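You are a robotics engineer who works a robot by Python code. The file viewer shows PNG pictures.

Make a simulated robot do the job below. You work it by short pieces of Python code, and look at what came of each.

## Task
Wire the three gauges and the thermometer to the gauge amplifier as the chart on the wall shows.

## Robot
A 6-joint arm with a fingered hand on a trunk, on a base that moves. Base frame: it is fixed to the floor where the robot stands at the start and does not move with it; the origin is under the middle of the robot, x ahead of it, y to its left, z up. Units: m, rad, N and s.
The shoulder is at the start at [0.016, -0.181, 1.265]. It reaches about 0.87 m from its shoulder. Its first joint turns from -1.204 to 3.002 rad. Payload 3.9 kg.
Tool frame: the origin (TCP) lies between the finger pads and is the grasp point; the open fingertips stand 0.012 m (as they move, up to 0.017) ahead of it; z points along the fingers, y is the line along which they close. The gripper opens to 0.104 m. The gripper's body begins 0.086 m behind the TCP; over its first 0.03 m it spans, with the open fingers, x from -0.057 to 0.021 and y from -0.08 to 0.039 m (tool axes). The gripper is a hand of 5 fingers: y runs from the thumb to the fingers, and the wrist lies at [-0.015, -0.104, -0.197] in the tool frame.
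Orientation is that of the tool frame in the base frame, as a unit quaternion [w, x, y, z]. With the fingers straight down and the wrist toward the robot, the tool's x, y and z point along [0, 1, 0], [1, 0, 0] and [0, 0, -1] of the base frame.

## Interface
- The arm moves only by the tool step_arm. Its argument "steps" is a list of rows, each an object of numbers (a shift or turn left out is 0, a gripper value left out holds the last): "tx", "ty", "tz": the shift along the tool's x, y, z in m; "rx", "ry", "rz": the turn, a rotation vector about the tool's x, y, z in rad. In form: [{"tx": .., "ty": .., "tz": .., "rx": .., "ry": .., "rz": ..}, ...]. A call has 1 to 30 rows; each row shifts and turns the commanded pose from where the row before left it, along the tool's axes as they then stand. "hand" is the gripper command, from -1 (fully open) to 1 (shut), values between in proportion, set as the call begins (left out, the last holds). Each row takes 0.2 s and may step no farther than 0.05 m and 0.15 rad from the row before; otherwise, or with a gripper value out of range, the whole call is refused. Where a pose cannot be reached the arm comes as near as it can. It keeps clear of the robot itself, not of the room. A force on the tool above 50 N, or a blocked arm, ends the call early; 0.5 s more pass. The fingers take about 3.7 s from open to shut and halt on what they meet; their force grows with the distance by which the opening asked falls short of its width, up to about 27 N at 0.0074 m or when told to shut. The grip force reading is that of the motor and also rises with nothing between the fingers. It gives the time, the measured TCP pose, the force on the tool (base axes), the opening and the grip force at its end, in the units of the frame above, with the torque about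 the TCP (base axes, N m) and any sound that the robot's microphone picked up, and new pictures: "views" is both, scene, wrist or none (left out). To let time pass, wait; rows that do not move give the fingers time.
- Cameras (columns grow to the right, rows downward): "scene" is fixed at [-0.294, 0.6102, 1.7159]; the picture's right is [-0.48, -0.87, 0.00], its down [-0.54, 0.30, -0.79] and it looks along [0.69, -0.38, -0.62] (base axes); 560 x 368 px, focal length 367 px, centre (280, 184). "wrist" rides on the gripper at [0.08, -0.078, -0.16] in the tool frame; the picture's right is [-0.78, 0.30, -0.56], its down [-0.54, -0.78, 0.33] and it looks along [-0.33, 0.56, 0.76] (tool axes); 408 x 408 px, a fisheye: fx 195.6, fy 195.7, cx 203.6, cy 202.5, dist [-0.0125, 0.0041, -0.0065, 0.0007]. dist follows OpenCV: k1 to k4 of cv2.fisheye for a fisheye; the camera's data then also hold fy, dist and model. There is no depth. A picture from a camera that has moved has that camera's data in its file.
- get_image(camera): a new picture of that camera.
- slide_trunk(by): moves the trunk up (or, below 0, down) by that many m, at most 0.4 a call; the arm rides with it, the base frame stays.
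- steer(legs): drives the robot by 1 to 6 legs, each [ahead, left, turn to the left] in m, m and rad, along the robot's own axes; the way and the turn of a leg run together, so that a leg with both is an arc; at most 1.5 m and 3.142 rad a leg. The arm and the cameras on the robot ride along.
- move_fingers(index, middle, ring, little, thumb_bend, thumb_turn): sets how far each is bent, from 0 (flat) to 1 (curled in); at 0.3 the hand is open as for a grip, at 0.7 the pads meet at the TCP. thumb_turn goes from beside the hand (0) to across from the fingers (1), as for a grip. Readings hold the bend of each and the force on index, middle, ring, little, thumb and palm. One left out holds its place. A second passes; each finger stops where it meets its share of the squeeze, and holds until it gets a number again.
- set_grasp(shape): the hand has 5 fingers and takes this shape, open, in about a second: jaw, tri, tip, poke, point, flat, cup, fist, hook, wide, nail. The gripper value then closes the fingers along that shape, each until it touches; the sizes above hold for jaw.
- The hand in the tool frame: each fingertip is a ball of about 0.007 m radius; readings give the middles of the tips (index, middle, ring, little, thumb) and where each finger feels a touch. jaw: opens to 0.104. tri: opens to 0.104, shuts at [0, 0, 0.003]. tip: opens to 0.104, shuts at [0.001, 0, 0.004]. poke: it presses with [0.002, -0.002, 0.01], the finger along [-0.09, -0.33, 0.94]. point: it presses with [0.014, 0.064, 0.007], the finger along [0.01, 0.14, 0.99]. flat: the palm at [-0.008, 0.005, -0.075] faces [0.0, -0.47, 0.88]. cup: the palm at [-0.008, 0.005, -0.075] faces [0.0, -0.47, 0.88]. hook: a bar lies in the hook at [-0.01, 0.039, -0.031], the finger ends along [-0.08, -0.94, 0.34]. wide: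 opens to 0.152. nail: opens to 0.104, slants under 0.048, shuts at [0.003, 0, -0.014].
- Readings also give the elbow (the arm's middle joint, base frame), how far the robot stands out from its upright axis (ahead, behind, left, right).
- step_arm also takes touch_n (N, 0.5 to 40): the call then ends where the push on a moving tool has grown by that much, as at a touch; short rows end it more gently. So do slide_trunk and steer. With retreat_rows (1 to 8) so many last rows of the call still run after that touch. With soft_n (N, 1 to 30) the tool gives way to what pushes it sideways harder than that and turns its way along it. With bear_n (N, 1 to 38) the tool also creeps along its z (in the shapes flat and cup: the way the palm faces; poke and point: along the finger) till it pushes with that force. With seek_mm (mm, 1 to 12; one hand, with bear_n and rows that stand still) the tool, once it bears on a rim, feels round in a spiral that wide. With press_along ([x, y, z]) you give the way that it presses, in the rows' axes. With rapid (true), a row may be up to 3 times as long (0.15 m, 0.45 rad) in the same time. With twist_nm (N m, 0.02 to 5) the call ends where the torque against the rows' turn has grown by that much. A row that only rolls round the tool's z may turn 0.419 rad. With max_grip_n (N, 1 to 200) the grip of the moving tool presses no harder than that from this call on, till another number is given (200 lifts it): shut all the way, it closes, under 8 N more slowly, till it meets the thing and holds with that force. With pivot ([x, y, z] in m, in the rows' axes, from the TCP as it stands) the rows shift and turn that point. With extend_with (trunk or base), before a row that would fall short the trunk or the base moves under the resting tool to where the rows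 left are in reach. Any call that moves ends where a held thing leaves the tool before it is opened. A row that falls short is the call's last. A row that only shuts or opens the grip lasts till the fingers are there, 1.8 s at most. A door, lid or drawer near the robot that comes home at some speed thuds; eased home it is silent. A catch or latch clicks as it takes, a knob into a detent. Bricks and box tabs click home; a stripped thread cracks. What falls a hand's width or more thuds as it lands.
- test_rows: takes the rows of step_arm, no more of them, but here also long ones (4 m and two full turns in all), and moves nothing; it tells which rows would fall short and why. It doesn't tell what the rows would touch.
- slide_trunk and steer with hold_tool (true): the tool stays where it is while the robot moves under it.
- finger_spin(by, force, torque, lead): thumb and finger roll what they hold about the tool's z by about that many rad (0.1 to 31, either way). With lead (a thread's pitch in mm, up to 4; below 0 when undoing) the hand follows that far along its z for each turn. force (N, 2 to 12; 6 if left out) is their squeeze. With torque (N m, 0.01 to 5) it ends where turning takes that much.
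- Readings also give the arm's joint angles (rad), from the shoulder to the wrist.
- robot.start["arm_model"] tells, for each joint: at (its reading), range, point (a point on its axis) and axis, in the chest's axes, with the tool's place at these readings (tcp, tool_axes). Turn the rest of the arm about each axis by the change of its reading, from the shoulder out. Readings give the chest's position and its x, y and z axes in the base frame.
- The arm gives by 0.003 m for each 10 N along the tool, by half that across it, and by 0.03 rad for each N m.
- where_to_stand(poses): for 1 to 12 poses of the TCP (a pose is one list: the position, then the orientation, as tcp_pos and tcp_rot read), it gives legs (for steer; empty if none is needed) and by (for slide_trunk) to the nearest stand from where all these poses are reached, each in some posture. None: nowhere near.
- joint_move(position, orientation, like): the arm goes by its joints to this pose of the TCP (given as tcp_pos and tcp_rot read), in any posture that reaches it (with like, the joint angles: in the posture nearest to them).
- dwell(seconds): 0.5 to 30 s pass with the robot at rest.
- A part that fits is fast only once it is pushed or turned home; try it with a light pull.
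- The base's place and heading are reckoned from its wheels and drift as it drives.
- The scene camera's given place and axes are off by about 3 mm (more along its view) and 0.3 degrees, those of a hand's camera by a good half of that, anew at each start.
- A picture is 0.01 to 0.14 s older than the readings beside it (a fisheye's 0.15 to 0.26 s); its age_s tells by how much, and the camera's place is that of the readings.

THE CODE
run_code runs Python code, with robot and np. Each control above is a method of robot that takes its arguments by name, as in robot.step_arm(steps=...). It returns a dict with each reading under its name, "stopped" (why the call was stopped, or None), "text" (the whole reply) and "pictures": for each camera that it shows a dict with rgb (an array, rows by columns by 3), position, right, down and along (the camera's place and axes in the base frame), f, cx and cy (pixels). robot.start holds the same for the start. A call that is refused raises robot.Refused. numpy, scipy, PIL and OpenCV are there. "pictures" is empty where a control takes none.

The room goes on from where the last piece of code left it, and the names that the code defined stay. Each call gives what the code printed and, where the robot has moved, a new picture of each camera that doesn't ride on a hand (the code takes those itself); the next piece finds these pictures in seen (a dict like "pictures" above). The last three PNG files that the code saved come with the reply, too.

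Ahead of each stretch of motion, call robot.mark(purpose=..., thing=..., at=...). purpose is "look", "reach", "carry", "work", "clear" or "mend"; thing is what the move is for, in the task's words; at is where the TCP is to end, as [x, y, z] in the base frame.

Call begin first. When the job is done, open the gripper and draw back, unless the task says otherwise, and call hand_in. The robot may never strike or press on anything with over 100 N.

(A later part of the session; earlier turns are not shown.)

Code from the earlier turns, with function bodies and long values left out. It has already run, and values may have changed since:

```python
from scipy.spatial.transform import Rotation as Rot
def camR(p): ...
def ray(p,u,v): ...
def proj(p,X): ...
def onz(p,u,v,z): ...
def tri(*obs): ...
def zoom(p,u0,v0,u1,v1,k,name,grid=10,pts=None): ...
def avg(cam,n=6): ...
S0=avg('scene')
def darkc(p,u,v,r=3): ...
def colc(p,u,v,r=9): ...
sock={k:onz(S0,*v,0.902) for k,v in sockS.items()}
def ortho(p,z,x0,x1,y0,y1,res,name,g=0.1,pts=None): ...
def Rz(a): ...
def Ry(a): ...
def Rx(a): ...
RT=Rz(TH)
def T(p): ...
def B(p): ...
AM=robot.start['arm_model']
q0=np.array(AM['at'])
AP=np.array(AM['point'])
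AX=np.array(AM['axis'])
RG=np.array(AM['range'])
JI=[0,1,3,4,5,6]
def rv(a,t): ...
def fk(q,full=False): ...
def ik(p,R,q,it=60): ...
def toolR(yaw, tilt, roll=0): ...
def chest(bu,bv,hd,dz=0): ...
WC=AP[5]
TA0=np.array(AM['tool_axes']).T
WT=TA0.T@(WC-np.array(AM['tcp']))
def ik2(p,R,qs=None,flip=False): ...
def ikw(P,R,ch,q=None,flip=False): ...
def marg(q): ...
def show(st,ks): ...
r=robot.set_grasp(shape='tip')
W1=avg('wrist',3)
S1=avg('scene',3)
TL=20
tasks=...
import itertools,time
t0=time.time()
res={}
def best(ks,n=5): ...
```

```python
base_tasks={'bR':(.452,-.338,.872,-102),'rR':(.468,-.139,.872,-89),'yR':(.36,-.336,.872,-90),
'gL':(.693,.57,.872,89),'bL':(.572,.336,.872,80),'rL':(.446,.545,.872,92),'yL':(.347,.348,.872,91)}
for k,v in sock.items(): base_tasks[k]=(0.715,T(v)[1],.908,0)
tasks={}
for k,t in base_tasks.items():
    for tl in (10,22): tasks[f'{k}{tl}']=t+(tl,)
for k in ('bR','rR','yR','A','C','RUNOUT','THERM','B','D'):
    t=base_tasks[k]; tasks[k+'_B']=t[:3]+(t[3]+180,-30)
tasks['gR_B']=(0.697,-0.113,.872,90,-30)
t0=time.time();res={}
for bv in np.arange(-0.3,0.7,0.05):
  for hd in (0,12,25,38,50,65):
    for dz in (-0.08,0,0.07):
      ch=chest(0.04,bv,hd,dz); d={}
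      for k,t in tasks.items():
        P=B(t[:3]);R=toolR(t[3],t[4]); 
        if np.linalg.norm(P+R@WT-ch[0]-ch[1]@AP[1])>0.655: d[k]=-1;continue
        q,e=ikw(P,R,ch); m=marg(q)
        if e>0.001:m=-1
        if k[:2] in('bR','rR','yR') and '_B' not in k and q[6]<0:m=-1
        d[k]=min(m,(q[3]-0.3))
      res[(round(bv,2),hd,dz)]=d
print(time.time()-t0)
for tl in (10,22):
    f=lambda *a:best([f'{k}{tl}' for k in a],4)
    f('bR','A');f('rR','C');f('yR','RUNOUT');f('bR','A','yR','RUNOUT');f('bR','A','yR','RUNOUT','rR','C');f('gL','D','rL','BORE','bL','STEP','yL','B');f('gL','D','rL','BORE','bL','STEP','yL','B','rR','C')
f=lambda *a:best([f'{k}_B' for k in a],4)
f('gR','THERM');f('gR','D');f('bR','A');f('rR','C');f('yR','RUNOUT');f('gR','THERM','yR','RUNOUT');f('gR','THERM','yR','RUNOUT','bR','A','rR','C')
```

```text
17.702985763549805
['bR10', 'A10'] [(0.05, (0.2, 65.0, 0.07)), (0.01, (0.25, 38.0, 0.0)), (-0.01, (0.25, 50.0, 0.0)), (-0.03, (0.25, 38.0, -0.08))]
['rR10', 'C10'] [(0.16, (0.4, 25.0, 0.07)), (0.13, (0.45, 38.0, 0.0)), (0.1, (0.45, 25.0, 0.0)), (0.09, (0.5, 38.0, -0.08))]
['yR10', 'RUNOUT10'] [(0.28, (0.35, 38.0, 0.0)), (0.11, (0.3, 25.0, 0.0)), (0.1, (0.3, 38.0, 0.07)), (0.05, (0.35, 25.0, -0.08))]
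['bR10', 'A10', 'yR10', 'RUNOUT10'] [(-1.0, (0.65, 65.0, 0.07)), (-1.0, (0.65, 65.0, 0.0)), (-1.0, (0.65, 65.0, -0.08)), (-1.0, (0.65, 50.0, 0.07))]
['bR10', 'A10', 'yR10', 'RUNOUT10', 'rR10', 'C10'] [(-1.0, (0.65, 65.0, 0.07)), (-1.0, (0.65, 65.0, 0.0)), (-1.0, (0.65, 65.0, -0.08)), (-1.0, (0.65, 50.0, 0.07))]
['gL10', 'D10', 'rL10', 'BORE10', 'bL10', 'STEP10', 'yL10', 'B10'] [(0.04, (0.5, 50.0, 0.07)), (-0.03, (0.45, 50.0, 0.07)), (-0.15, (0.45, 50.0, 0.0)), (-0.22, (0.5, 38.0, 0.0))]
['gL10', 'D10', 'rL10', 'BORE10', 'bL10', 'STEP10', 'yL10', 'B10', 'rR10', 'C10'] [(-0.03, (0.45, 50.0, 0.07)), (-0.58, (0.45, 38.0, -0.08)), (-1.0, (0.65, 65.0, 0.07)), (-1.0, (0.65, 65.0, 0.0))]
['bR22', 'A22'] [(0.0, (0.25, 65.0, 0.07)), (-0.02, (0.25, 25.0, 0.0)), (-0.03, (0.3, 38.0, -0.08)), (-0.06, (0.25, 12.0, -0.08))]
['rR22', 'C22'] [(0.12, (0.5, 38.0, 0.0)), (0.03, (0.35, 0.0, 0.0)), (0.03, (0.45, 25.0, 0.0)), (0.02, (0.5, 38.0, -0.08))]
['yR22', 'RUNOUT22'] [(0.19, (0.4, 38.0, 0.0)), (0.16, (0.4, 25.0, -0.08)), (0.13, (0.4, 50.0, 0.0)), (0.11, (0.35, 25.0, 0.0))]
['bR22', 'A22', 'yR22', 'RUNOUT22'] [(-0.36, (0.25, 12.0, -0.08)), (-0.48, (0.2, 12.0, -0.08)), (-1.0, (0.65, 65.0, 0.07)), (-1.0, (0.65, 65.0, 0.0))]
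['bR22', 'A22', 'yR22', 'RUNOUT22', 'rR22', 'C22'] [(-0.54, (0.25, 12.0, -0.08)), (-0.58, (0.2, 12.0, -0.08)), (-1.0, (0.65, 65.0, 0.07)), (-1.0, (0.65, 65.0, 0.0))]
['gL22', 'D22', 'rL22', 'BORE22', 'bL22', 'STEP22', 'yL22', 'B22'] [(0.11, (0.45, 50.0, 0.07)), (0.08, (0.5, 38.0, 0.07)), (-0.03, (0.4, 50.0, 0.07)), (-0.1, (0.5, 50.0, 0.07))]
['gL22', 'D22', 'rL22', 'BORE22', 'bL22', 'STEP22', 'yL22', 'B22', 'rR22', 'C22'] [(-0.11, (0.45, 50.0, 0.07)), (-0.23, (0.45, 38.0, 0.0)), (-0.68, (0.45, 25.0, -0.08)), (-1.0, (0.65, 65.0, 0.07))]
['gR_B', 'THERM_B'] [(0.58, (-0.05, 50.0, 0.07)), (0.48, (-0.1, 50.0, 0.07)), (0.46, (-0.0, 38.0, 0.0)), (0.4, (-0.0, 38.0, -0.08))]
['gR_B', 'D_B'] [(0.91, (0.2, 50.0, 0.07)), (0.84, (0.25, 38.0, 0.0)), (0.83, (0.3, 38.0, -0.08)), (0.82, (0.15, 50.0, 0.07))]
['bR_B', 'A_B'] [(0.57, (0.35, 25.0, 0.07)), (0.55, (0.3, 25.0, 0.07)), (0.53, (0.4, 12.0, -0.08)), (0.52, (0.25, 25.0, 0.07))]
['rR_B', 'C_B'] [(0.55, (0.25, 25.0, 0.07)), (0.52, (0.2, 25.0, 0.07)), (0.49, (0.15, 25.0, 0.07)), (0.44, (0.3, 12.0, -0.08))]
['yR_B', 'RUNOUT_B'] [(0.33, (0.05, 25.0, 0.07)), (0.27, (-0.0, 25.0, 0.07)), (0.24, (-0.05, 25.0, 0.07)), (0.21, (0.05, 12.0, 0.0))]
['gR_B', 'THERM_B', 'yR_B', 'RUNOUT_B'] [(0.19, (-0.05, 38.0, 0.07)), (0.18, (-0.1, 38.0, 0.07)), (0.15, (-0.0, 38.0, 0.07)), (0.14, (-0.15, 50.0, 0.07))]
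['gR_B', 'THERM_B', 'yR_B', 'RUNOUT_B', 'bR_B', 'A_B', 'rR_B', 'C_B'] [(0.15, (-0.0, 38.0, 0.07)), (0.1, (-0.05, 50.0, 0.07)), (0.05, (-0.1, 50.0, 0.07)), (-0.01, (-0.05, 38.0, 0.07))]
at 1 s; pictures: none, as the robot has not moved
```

```python
def quat(R): q=Rot.from_matrix(R).as_quat(); return [q[3],q[0],q[1],q[2]]
def Rq(q): return Rot.from_quat([q[1],q[2],q[3],q[0]]).as_matrix()
def pose_of(t): return [float(x) for x in list(B(t[:3]))+quat(toolR(t[3],t[4]))]
for k,t in base_tasks.items(): tasks[k]=t+(20,)
for ks in (['gL','D','rL','BORE','bL','STEP'],['gL','D'],['rL','BORE'],['yL','B'],['bR_B','A_B','rR_B','C_B','yL','B'],['gR_B','THERM_B','yR_B','RUNOUT_B']):
    try: print(ks,robot.where_to_stand(poses=[pose_of(tasks[k]) for k in ks])['text'])
    except Exception as e: print(e)
for st in [(0.04,0.5,50,0.07),(0.04,0.55,45,0.07),(0.04,0.57,48,0.05),(0.04,0.56,40,0.0),(0.02,0.54,48,0.07)]: show(st,['gL','D','rL','BORE','bL','STEP','yL','B'])
```

```text
['gL', 'D', 'rL', 'BORE', 'bL', 'STEP'] legs: None
by: None
['gL', 'D'] legs: [[-0.075, 0.45, 0.0], [0.0, 0.0, 0.524]]
by: -0.3
['rL', 'BORE'] legs: [[0.0, 0.375, 0.0], [0.0, 0.0, 1.571]]
by: 0.0
['yL', 'B'] legs: [[0.0, 0.0, 1.571]]
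by: 0.0
['bR_B', 'A_B', 'rR_B', 'C_B', 'yL', 'B'] legs: None
by: None
['gR_B', 'THERM_B', 'yR_B', 'RUNOUT_B'] legs: [[0.075, 0.0, 0.0], [0.0, 0.0, 0.524]]
by: 0.0
(0.04, 0.5, 50, 0.07)
       gL [ 0.29  0.25  1.41  0.08 -0.98  0.79] 0.0 m0.65 [0.3  0.37 1.03]
        D [-0.17  1.08  0.93  0.46 -0.98  2.15] 0.0 m0.85 [0.34 0.14 1.17]
       rL [-0.36 -0.13  2.19 -0.21 -1.09  0.67] 0.0 m0.27 [0.06 0.34 1.02]
     BORE [ 0.67  0.06  1.01 -0.68 -1.77  2.21] 0.0 m0.24 [0.35 0.49 1.09]
       bL [-0.77  1.06  1.92 -0.08 -0.62  1.97] 0.0 m0.38 [0.26 0.08 1.2 ]
     STEP [ 0.36  0.41  1.34 -0.34 -1.75  2.14] 0.0 m0.26 [0.34 0.34 1.06]
       yL [-1.24  0.6   2.33 -0.63 -0.6   1.83] 0.0 m-0.09 [0.08 0.07 1.22]
        B [-0.09  0.96  1.23  0.27 -1.31  2.27] 0.0 m0.70 [0.33 0.16 1.14]
(0.04, 0.55, 45, 0.07)
       gL [ 0.3   0.26  1.4   0.16 -0.96  0.68] 0.0 m0.66 [0.29 0.4  1.03]
        D [ 0.25  0.95  0.62  0.26 -0.9   1.85] 0.0 m0.59 [0.35 0.22 1.15]
       rL [-0.4  -0.01  2.2  -0.08 -1.06  0.66] 0.0 m0.31 [0.06 0.35 1.02]
     BORE [ 0.65  0.05  1.05 -0.69 -1.73  2.13] 0.0 m0.28 [0.34 0.51 1.08]
       bL [-0.74  1.09  1.84  0.   -0.5   1.87] 0.0 m0.41 [0.24 0.11 1.2 ]
     STEP [ 0.38  0.4   1.3  -0.35 -1.68  2.07] 0.0 m0.33 [0.33 0.37 1.06]
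       yL [-1.5   1.15  2.27 -1.03 -0.78  2.61] 0.0 m-0.35 [0.2  0.08 1.3 ]
        B [ 0.1   0.89  1.08  0.17 -1.24  2.09] 0.0 m0.77 [0.33 0.22 1.13]
(0.04, 0.57, 48, 0.05)
       gL [ 0.21  0.4   1.5   0.24 -0.98  0.77] 0.0 m0.80 [0.3  0.38 1.02]
        D [ 0.08  1.06  0.62  0.46 -0.85  1.85] 0.0 m0.59 [0.36 0.22 1.15]
       rL [-0.5   0.17  2.29 -0.05 -1.06  0.85] 0.0 m0.23 [0.08 0.31 1.02]
     BORE [ 0.57  0.15  1.21 -0.61 -1.81  2.09] 0.0 m0.20 [0.34 0.51 1.05]
       bL [-1.03  1.37  1.86 -0.43 -0.53  2.62] 0.045 m0.12 [0.31 0.14 1.26]
     STEP [ 0.28  0.55  1.39 -0.19 -1.72  2.12] 0.0 m0.29 [0.34 0.35 1.05]
       yL [-1.6   1.1   2.28 -1.13 -0.82  2.69] 0.03 m-0.45 [0.2  0.1  1.29]
        B [-0.12  1.06  1.11  0.39 -1.16  2.19] 0.0 m0.82 [0.33 0.2  1.15]
(0.04, 0.56, 40, 0.0)
       gL [ 0.4   0.2   1.52  0.15 -1.17  0.61] 0.0 m0.60 [0.3  0.42 0.97]
        D [ 0.36  0.98  0.78  0.24 -1.09  1.75] 0.0 m0.75 [0.34 0.21 1.1 ]
       rL [-0.28 -0.08  2.37 -0.06 -1.34  0.5 ] 0.0 m0.14 [0.06 0.4  0.94]
     BORE [ 0.73 -0.03  1.16 -0.78 -1.83  1.97] 0.0 m0.18 [0.34 0.53 1.03]
       bL [-0.85  1.47  1.96 -0.05 -0.54  2.23] 0.025 m0.30 [0.28 0.11 1.22]
     STEP [ 0.51  0.35  1.39 -0.43 -1.8   1.9 ] 0.0 m0.21 [0.34 0.39 1.  ]
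       yL [-1.48  1.23  2.46 -0.87 -0.87  2.38] 0.057 m-0.33 [0.18 0.08 1.23]
        B [ 0.26  0.88  1.18  0.14 -1.4   1.94] 0.0 m0.61 [0.32 0.22 1.07]
(0.02, 0.54, 48, 0.07)
       gL [ 0.32  0.31  1.33  0.18 -0.93  0.72] 0.0 m0.71 [0.29 0.39 1.04]
        D [ 0.32  0.96  0.49  0.24 -0.86  1.82] 0.0 m0.45 [0.36 0.23 1.16]
       rL [-0.38  0.07  2.17 -0.08 -1.06  0.77] 0.0 m0.34 [0.07 0.32 1.02]
     BORE [ 0.69  0.1   0.95 -0.64 -1.7   2.18] 0.0 m0.30 [0.34 0.51 1.1 ]
       bL [-0.79  1.15  1.8  -0.06 -0.48  2.03] 0.0 m0.37 [0.25 0.11 1.22]
     STEP [ 0.41  0.45  1.23 -0.31 -1.66  2.1 ] 0.0 m0.35 [0.33 0.37 1.07]
       yL [-1.52  1.21  2.25 -1.01 -0.84  2.69] 0.002 m-0.37 [0.22 0.08 1.3 ]
        B [ 0.11  0.91  1.01  0.19 -1.21  2.1 ] 0.0 m0.80 [0.33 0.22 1.13]
at 1 s; pictures: scene
```

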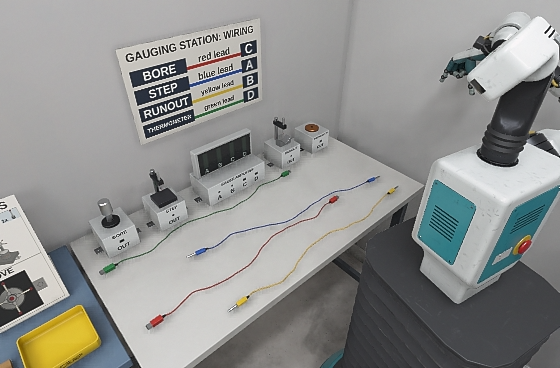

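```python
def legs_to(cur,goal,n=2):
    cur=np.array(cur,float);goal=np.array(goal,float);L=[]
    for i in range(n):
        a=cur+(goal-cur)*i/n;b=cur+(goal-cur)*(i+1)/n; th=b[2]-a[2]
        d=Rz(-a[2])[:2,:2]@(b[:2]-a[:2])
        if abs(th)>1e-4:
            V=np.array([[np.sin(th),-(1-np.cos(th))],[1-np.cos(th),np.sin(th)]])/th; d=np.linalg.solve(V,d)
        L.append([float(d[0]),float(d[1]),float(th)])
    return L
g=B([0.02,0.54,0]); L=legs_to(r['robot x, y, heading'],[g[0],g[1],np.radians(48)]);print(L)
robot.mark(purpose='reach',thing='green lead',at=[float(x) for x in B([.693,.57,.872])])
r=robot.steer(legs=L);print(r['text'])
if not r['stopped']:
    r=robot.slide_trunk(by=0.07);print(r['text'])
W2=avg('wrist',4);S2=avg('scene',2);print({k:v for k,v in S2.items() if k not in('rgb','f32')})
zoom(W2,0,0,408,408,3,'w.png',grid=20)
```

```text
[[0.007464906436295693, 0.2731207090100258, 0.4168790204786391], [0.11741455235283076, 0.24670725448195924, 0.4168790204786391]]
t: 5.0
tcp_pos: [0.5081, 0.5608, 1.2346]
tcp_rot: [-0.002, 0.345, 0.939, 0.0]
force: [0.1, -0.3, 0.2]
wrist_torque: [-0.01, 0.0, -0.01]
opening: 0.1042
finger_force: 0.0
shape: tip
bend: [0.3, 0.93, 0.95, 0.96, 0.3, 0.97]
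finger forces: [0.0, 0.0, 0.1, 0.1, 0.0, 0.0]
fingertips: [[0.0009, 0.0579, 0.002], [-0.009, -0.003, -0.0476], [-0.0248, -0.0084, -0.0549], [-0.0375, -0.0085, -0.0621], [0.0002, -0.0598, 0.0027]]
joint angles: [0.536, 1.559, 0.0, 2.049, 1.497, -1.461, 0.48]
elbow: [0.3177, 0.2339, 1.2768]
trunk travel left (down, up): [-0.369, 0.089]
robot x, y, heading: [-0.1011, 0.5343, 0.867]
stands out: [0.484, 0.321, 0.284, 0.582]
chest position: [-0.1123, 0.5098, 1.2651]
chest axes: [[0.6476, 0.7617, -0.0222], [-0.7618, 0.6478, 0.004], [0.0174, 0.0143, 0.9997]]
t: 6.5
tcp_pos: [0.5079, 0.5609, 1.3026]
tcp_rot: [-0.003, 0.345, 0.939, -0.001]
force: [1.0, 0.2, 0.1]
wrist_torque: [-0.03, 0.01, 0.07]
opening: 0.1042
finger_force: 0.1
shape: tip
bend: [0.3, 0.93, 0.95, 0.96, 0.3, 0.97]
finger forces: [0.1, 0.0, 0.0, 0.1, 0.0, 0.0]
fingertips: [[0.0009, 0.0579, 0.002], [-0.009, -0.003, -0.0476], [-0.0248, -0.0084, -0.0549], [-0.0375, -0.0085, -0.0621], [0.0002, -0.0598, 0.0027]]
joint angles: [0.36, 1.761, 0.0, 2.035, 1.606, -1.23, 0.485]
elbow: [0.2951, 0.2125, 1.4032]
trunk travel left (down, up): [-0.439, 0.019]
robot x, y, heading: [-0.1011, 0.5342, 0.867]
stands out: [0.485, 0.321, 0.284, 0.584]
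chest position: [-0.1161, 0.5046, 1.336]
chest axes: [[0.6478, 0.7618, -0.0016], [-0.7618, 0.6478, 0.0044], [0.0043, -0.0016, 1.0]]
{'position': array([-0.294 ,  0.6102,  1.7159]), 'right': array([-0.4847, -0.8747,  0.    ]), 'down': array([-0.5393,  0.2989, -0.7873]), 'along': array([ 0.6886, -0.3816, -0.6166]), 'f': 367.0, 'cx': 280.0, 'cy': 184.0, 'age_s': 0.042}
at 6 s; pictures: scene, w.png
```

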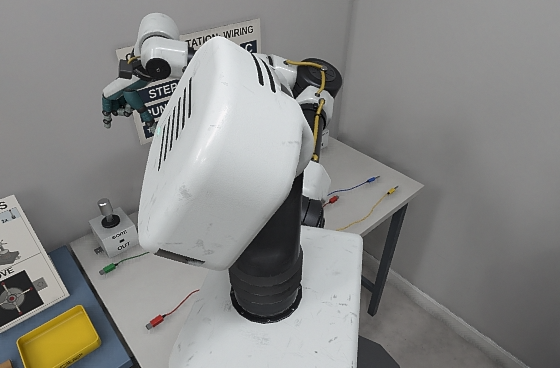

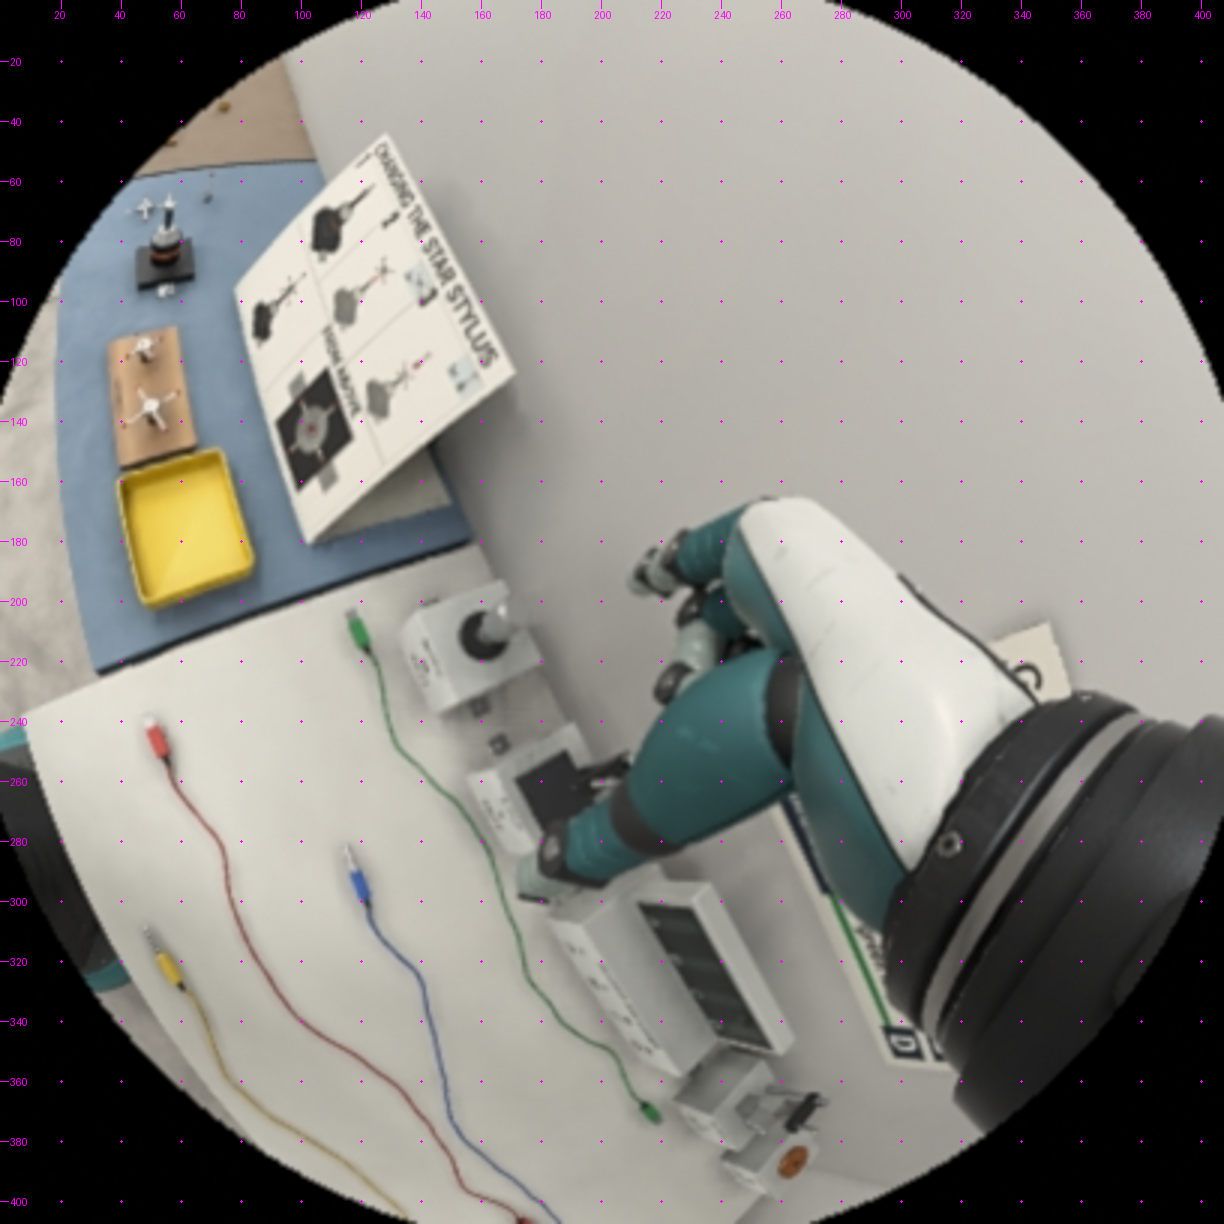

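```python
cs={'gL':(109,268),'rL':(156.5,320.5),'bL':(200,251),'yL':(241,301),'gR':(284.7,173.2)}
cw={'gL':(119.5,211),'rL':(52,247),'bL':(119.5,295),'yL':(55.5,322),'gR':(216.5,370)}
for k in cs:
    a=onz(S0,*colc(S0,*cs[k]),0.866);b=onz(W2,*colc(W2,*cw[k]),0.866);print(k,T(a),T(b),T(b-a),T(tri((S0,*colc(S0,*cs[k])),(W2,*colc(W2,*cw[k])))[0]))
print('stand corner',T(tri((S0,69.5,295),(W2,103,180.5))[0]),T(tri((S0,14,195),(W2,171.5,124))[0]))
print('bore top',T(tri((S0,103,201),(W2,169,204))[0]))
last=r
def cur(): return np.array(last['tcp_pos']),Rq(last['tcp_rot'])
def chest_now(): return np.array(last['chest position']),np.array(last['chest axes']).T
def rows_for(poses,start=None):
    p,R=cur() if start is None else start; rows=[]
    for P,Q in poses:
        t=R.T@(P-p); w=Rot.from_matrix(R.T@Q).as_rotvec()
        rows.append(dict(zip(('tx','ty','tz','rx','ry','rz'),map(float,np.r_[t,w])))); p,R=P,Q
    return rows
def path(wps,ds=0.035,da=0.11,start=None,blend=True):
    """smooth polyline through waypoints (P,R), eased at the ends"""
    pts=[cur() if start is None else start]+list(wps); dense=[]
    for (p0,R0),(p1,R1) in zip(pts[:-1],pts[1:]):
        w=Rot.from_matrix(R0.T@R1).as_rotvec(); n=max(np.linalg.norm(p1-p0)/ds,np.linalg.norm(w)/da,1e-3); dense.append((p0,R0,p1,w,n))
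    N=sum(d[4] for d in dense); m=int(np.ceil(N))+(2 if N>2.5 else 0)
    wt=np.ones(m)
    if m>3: wt[0]=wt[-1]=0.4
    if m>6: wt[1]=wt[-2]=0.8
    ss=np.cumsum(wt)/wt.sum()*N; out=[]
    for s in ss:
        for j,(p0,R0,p1,w,n) in enumerate(dense):
            if s<=n+1e-9 or j==len(dense)-1: f=min(s/n,1); out.append((p0+(p1-p0)*f,R0@Rot.from_rotvec(w*f).as_matrix())); break
            s-=n
    return out
def check(poses):
    ch=chest_now(); q=np.array(last['joint angles']); ms=[]
    for P,R in poses:
        q,e=ikw(P,R,ch,q); ms.append(marg(q) if e<1e-3 else -1)
    print('margins',np.round(ms,2),'end q',np.round(q[JI],2)); return min(ms)
def brief(r):
    p=np.array(r['tcp_pos']);R=Rq(r['tcp_rot']);M=RT.T@R@np.diag([1.,-1,-1]);e=Rot.from_matrix(M).as_euler('ZYX',degrees=True)
    print('t',r['t'],'T',T(p),'yaw/tilt/roll',np.round([e[0],-e[1],e[2]],2),'F(T)',np.round(T(r['force']),1),'open',r['opening'],'ff',r['finger forces'],'stop',r['stopped'])
    ft=np.array(r['fingertips']);print('   tips',ft[0],ft[4],'q',np.round(np.array(r['joint angles'])[JI],2))
    known=('t','tcp_pos','tcp_rot','force','wrist_torque','opening','finger_force','shape','bend','finger forces','fingertips','joint angles','elbow','trunk travel left (down, up)','robot x, y, heading','stands out','chest position','chest axes')
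    for l in r['text'].split('\n'):
        if l.split(':')[0] not in known: print('   >',l)
def do(poses,**kw):
    global last
    rows=rows_for(poses) if poses and not isinstance(poses[0],dict) else poses
    last=robot.step_arm(steps=rows,**kw); brief(last); return last
def hv(op): return float(1-2*op/0.104)
def mark(p,t,at): robot.mark(purpose=p,thing=t,at=[float(x) for x in at])
def snap(n=4):
    p=avg('wrist',n); p['tp'],p['tR']=cur(); p['ft']=np.array(last['fingertips']); return p
p,R=cur(); print('cam in tool',R.T@(W2['position']-p)); print(R.T@camR(W2))
P=B([.685,.57,.96]); ps_=path([(P,toolR(89,20))]); check(ps_); print(robot.test_rows(steps=rows_for(ps_))['text'])
```

```text
gL [0.6916 0.5744 0.866 ] [0.6835 0.5908 0.866 ] [-0.0081  0.0164 -0.    ] [0.6746 0.581  0.8869]
rL [0.4441 0.549  0.866 ] [0.4403 0.561  0.866 ] [-0.0038  0.012   0.    ] [0.4397 0.5547 0.8753]
bL [0.571  0.3413 0.866 ] [0.5691 0.3576 0.866 ] [-0.0019  0.0163  0.    ] [0.5665 0.3514 0.8727]
yL [0.3464 0.353  0.866 ] [0.3478 0.3644 0.866 ] [0.0014 0.0115 0.    ] [0.3465 0.3591 0.867 ]
gR [ 0.697  -0.1186  0.866 ] [ 0.7004 -0.0941  0.866 ] [0.0034 0.0245 0.    ] [ 0.708  -0.1221  0.8489]
stand corner [0.6602 0.6945 0.8813] [0.7922 0.6905 1.144 ]
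bore top [0.7469 0.5196 1.0556]
cam in tool [ 0.0807 -0.0776 -0.1584]
[[-0.7756 -0.536  -0.3333]
 [ 0.2942 -0.7742  0.5604]
 [-0.5584  0.3366  0.7582]]
margins [ 0.48 -1.   -1.    0.42  0.43  0.45  0.49  0.54  0.57  0.62  0.69  0.75  0.79] end q [ 0.29  0.41  1.63  0.23 -1.22  0.81]
every row is in reach
fingertips at the last pose, as now bent (base frame): [[0.602, 0.719, 0.962], [0.548, 0.682, 1.005], [0.546, 0.663, 1.007], [0.548, 0.65, 1.009], [0.487, 0.695, 0.961]]
at 6 s; pictures: scene
```

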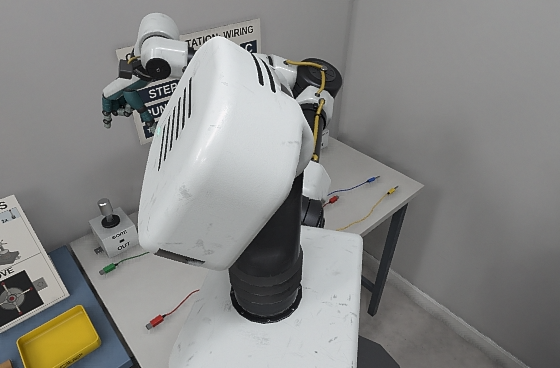

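```python
mark('reach','green lead',B([.6835,.587,.872]))
do(path([(B([.668,.58,1.03]),toolR(90,20)),(B([.679,.585,.925]),toolR(90,20))],ds=0.04),hand=hv(0.044))
H1=snap(); zoom(H1,0,0,408,408,3,'w.png',grid=20); zoom(H1,110,170,250,310,8,'a.png')
```

```text
t 9.0 T [0.6705 0.5811 1.021 ] yaw/tilt/roll [90.6  19.63 -0.45] F(T) [ 0.   0.  -0.3] open 0.0422 ff [0.1, 0.1, 0.0, 0.0, 0.0, 0.0] stop None
   tips [-0.0004  0.0289  0.004 ] [-0.0001 -0.0309  0.0031] q [-0.98  2.35  1.75  0.05 -0.37  3.01]
   > out of reach, approached as far as the arm can: row 10 (row 10: joint 6 at its end (1 is at the shoulder); short by 0.013 m and 0.017 rad)
   > joints allow a turn about the tool's z of: [0.349, 0.0]
at 9 s; pictures: scene, w.png, a.png
```

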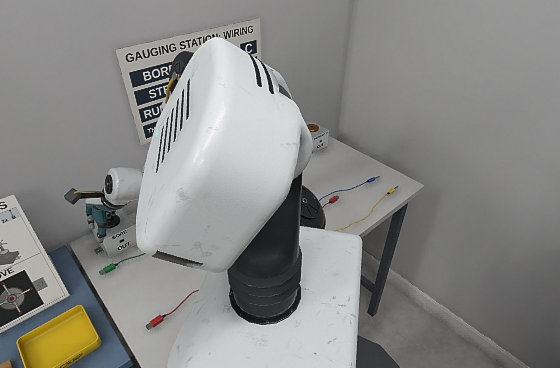

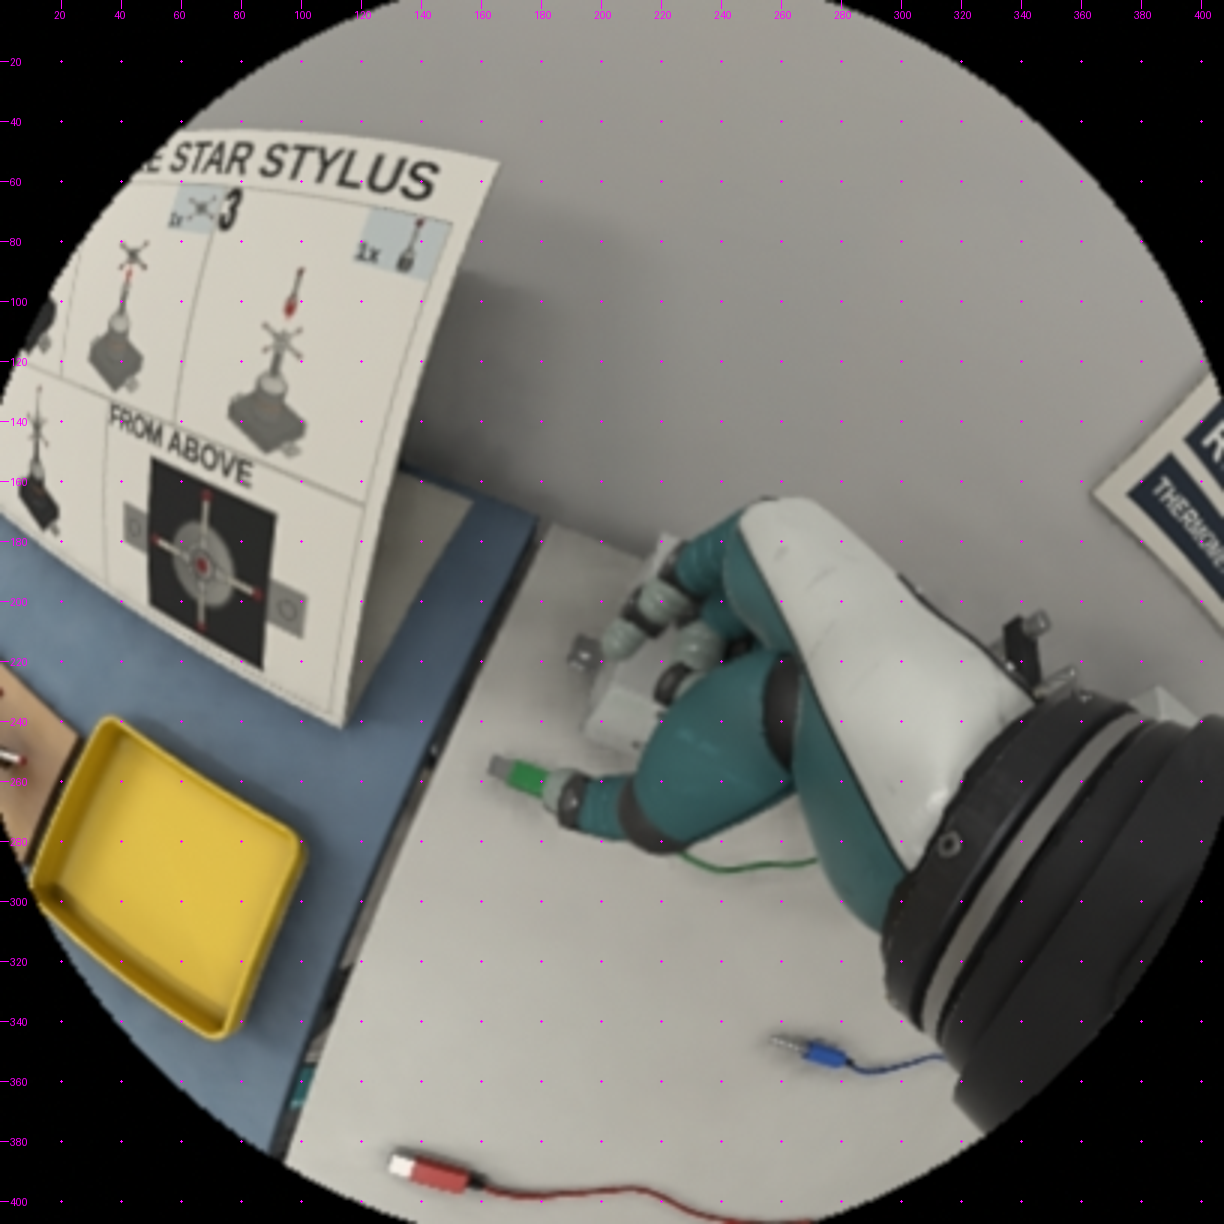

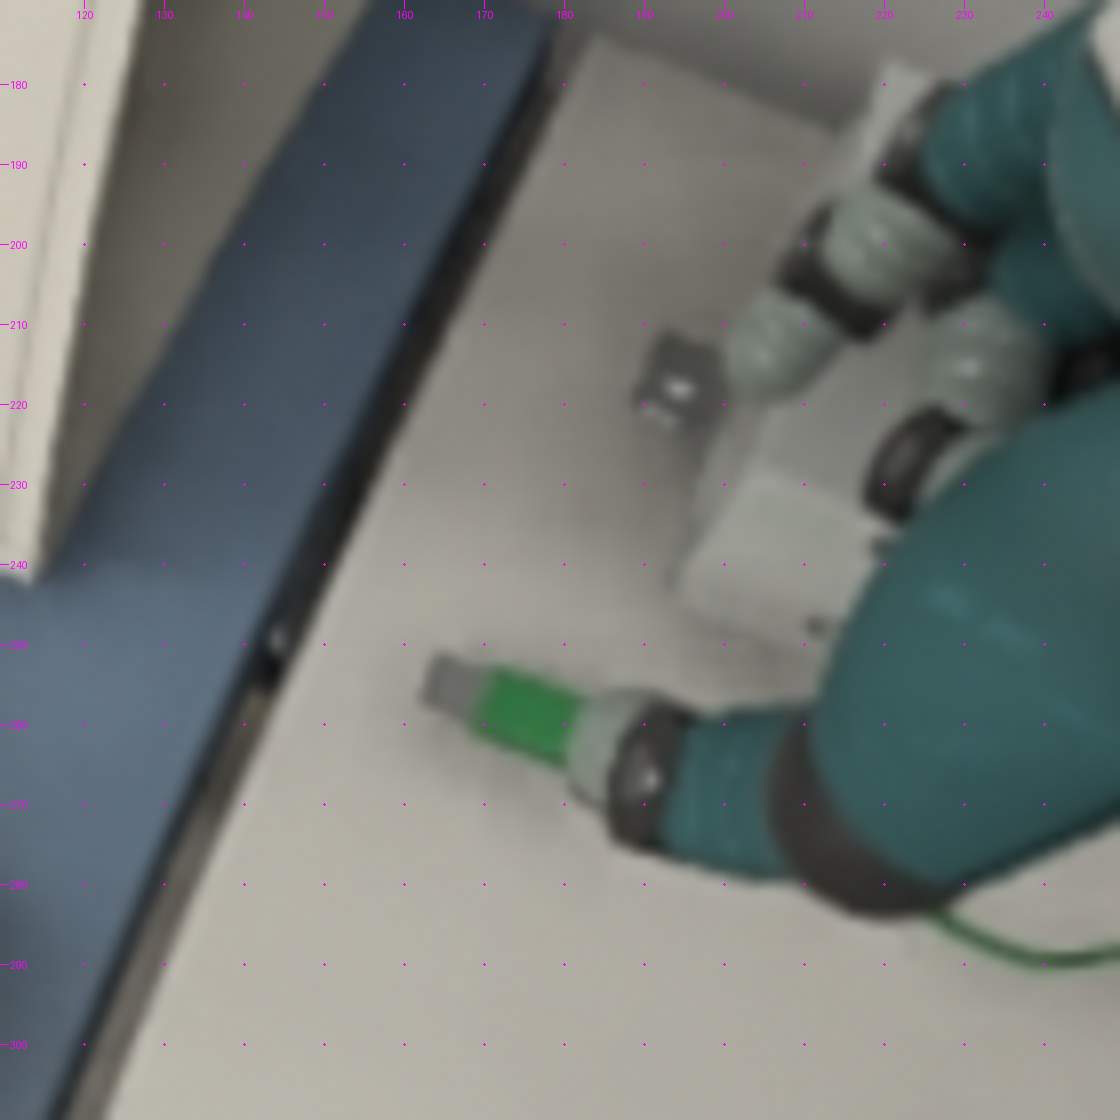

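```python
ch=chest_now(); qa=np.array(last['joint angles']); print(last['elbow'],T(last['elbow']),last['chest position'])
def wpos(q,ch):
    p,R,ps,ax=fk(q,True); f=lambda x:T(ch[0]+ch[1]@x)
    return f(p),f(ps[4]),f(ps[2]),f(p+R@[0.09,-0.085,-0.17]),f(p+R@[0,0.04,-0.07])
for tgt in ([.66,.58,1.02],[.62,.56,1.03],[.58,.52,1.05]):
    qb,e=ikw(B(tgt),toolR(90,20),ch); print(tgt,qb,e)
    for s in np.linspace(0,1,9):
        print(round(s,2),*[np.round(x,3) for x in wpos(qa+(qb-qa)*s,ch)])
```

```text
[0.3585, 0.4283, 1.4374] [0.4427 0.3406 1.4374] [-0.1168, 0.5058, 1.3362]
[0.66, 0.58, 1.02] [ 0.3147  0.4149  0.      1.7631  0.2424 -1.3648  0.8222] 2.1147534465374938e-05
0.0 [0.668 0.584 1.024] [0.562 0.503 1.204] [0.443 0.341 1.441] [0.581 0.612 1.214] [0.707 0.561 1.091]
0.12 [0.727 0.517 1.083] [0.581 0.445 1.237] [0.42  0.262 1.43 ] [0.607 0.551 1.252] [0.75  0.49  1.155]
0.25 [0.759 0.445 1.117] [0.586 0.393 1.25 ] [0.39  0.199 1.395] [0.622 0.496 1.269] [0.769 0.418 1.192]
0.38 [0.768 0.385 1.122] [0.584 0.356 1.246] [0.36  0.16  1.338] [0.63  0.454 1.264] [0.771 0.357 1.198]
0.5 [0.762 0.35  1.101] [0.579 0.339 1.228] [0.336 0.148 1.269] [0.634 0.433 1.245] [0.764 0.323 1.177]
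0.62 [0.747 0.352 1.063] [0.574 0.346 1.205] [0.319 0.166 1.196] [0.633 0.438 1.217] [0.754 0.324 1.138]
0.75 [0.726 0.395 1.024] [0.571 0.377 1.185] [0.312 0.213 1.131] [0.627 0.472 1.193] [0.743 0.366 1.098]
0.88 [0.701 0.475 1.002] [0.569 0.43  1.177] [0.31  0.283 1.083] [0.612 0.532 1.184] [0.73  0.447 1.072]
1.0 [0.668 0.581 1.008] [0.564 0.499 1.188] [0.311 0.37  1.058] [0.583 0.607 1.198] [0.708 0.557 1.073]
[0.62, 0.56, 1.03] [ 0.181   0.4907  0.      1.9532  0.2814 -1.412   0.9167] 8.467834634549026e-07
0.0 [0.668 0.584 1.024] [0.562 0.503 1.204] [0.443 0.341 1.441] [0.581 0.612 1.214] [0.707 0.561 1.091]
0.12 [0.715 0.522 1.072] [0.574 0.449 1.23 ] [0.422 0.266 1.43 ] [0.599 0.556 1.245] [0.74  0.496 1.144]
0.25 [0.739 0.46  1.099] [0.574 0.404 1.24 ] [0.394 0.204 1.397] [0.608 0.508 1.257] [0.753 0.432 1.173]
0.38 [0.744 0.409 1.103] [0.568 0.372 1.236] [0.364 0.163 1.344] [0.611 0.472 1.253] [0.752 0.381 1.178]
0.5 [0.734 0.38  1.086] [0.559 0.358 1.223] [0.337 0.146 1.28 ] [0.61  0.455 1.238] [0.742 0.353 1.162]
0.62 [0.716 0.381 1.058] [0.55  0.364 1.206] [0.317 0.156 1.21 ] [0.604 0.459 1.217] [0.728 0.353 1.133]
0.75 [0.692 0.414 1.029] [0.542 0.388 1.192] [0.303 0.192 1.144] [0.593 0.485 1.2  ] [0.712 0.386 1.102]
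0.88 [0.664 0.477 1.012] [0.534 0.428 1.188] [0.296 0.251 1.09 ] [0.574 0.53  1.194] [0.694 0.45  1.082]
1.0 [0.63  0.561 1.016] [0.526 0.48  1.196] [0.293 0.327 1.055] [0.545 0.588 1.207] [0.67  0.537 1.082]
[0.58, 0.52, 1.05] [-0.0519  0.7835  0.      2.1502  0.4264 -1.3294  1.1655] 0.0001458183175452419
0.0 [0.668 0.584 1.024] [0.562 0.503 1.204] [0.443 0.341 1.441] [0.581 0.612 1.214] [0.707 0.561 1.091]
0.12 [0.697 0.534 1.057] [0.566 0.46  1.222] [0.426 0.277 1.432] [0.591 0.566 1.236] [0.727 0.508 1.127]
0.25 [0.711 0.487 1.076] [0.562 0.424 1.231] [0.404 0.222 1.408] [0.593 0.529 1.245] [0.733 0.459 1.149]
0.38 [0.711 0.448 1.081] [0.553 0.398 1.231] [0.378 0.18  1.37 ] [0.591 0.501 1.246] [0.729 0.42  1.155]
0.5 [0.7   0.424 1.074] [0.541 0.384 1.226] [0.353 0.154 1.321] [0.584 0.485 1.239] [0.717 0.396 1.148]
0.62 [0.681 0.419 1.059] [0.529 0.382 1.218] [0.33  0.145 1.265] [0.574 0.482 1.228] [0.701 0.391 1.132]
0.75 [0.657 0.435 1.042] [0.516 0.391 1.211] [0.312 0.155 1.206] [0.559 0.493 1.219] [0.682 0.407 1.114]
0.88 [0.629 0.469 1.031] [0.504 0.41  1.208] [0.298 0.182 1.15 ] [0.538 0.515 1.215] [0.661 0.443 1.1  ]
1.0 [0.597 0.519 1.03 ] [0.493 0.437 1.211] [0.288 0.227 1.102] [0.512 0.545 1.221] [0.637 0.495 1.096]
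at 9 s; pictures: none, as the robot has not moved
```

```python
tg=B([.62,.56,1.03]);qb,e=ikw(tg,toolR(90,20),ch)
mark('mend','green lead',tg)
last=robot.joint_move(position=[float(x) for x in tg],orientation=[float(x) for x in quat(toolR(90,20))],like=[float(x) for x in qb]);brief(last)
H2=snap(); zoom(H2,0,0,408,408,3,'w.png',grid=20)
print(T(onz(H1,163.3,254.5,.866)),T(onz(H1,170,256.8,.866)))
c=proj(H2,B([.684,.59,.866])).astype(int); zoom(H2,c[0]-30,c[1]-30,c[0]+40,c[1]+30,16,'a.png',grid=5)
```

```text
t 14.4 T [0.6189 0.5604 1.03  ] yaw/tilt/roll [90.04 20.24 -0.01] F(T) [-0.4 -0.6  0.1] open 0.0422 ff [0.0, 0.0, 0.0, 0.0, 0.0, 0.1] stop None
   tips [-0.0004  0.0289  0.004 ] [-0.0001 -0.0309  0.0031] q [ 0.18  0.49  2.02  0.28 -1.47  0.94]
[0.6839 0.6132 0.866 ] [0.6849 0.601  0.866 ]
at 14 s; pictures: scene, w.png, a.png
```

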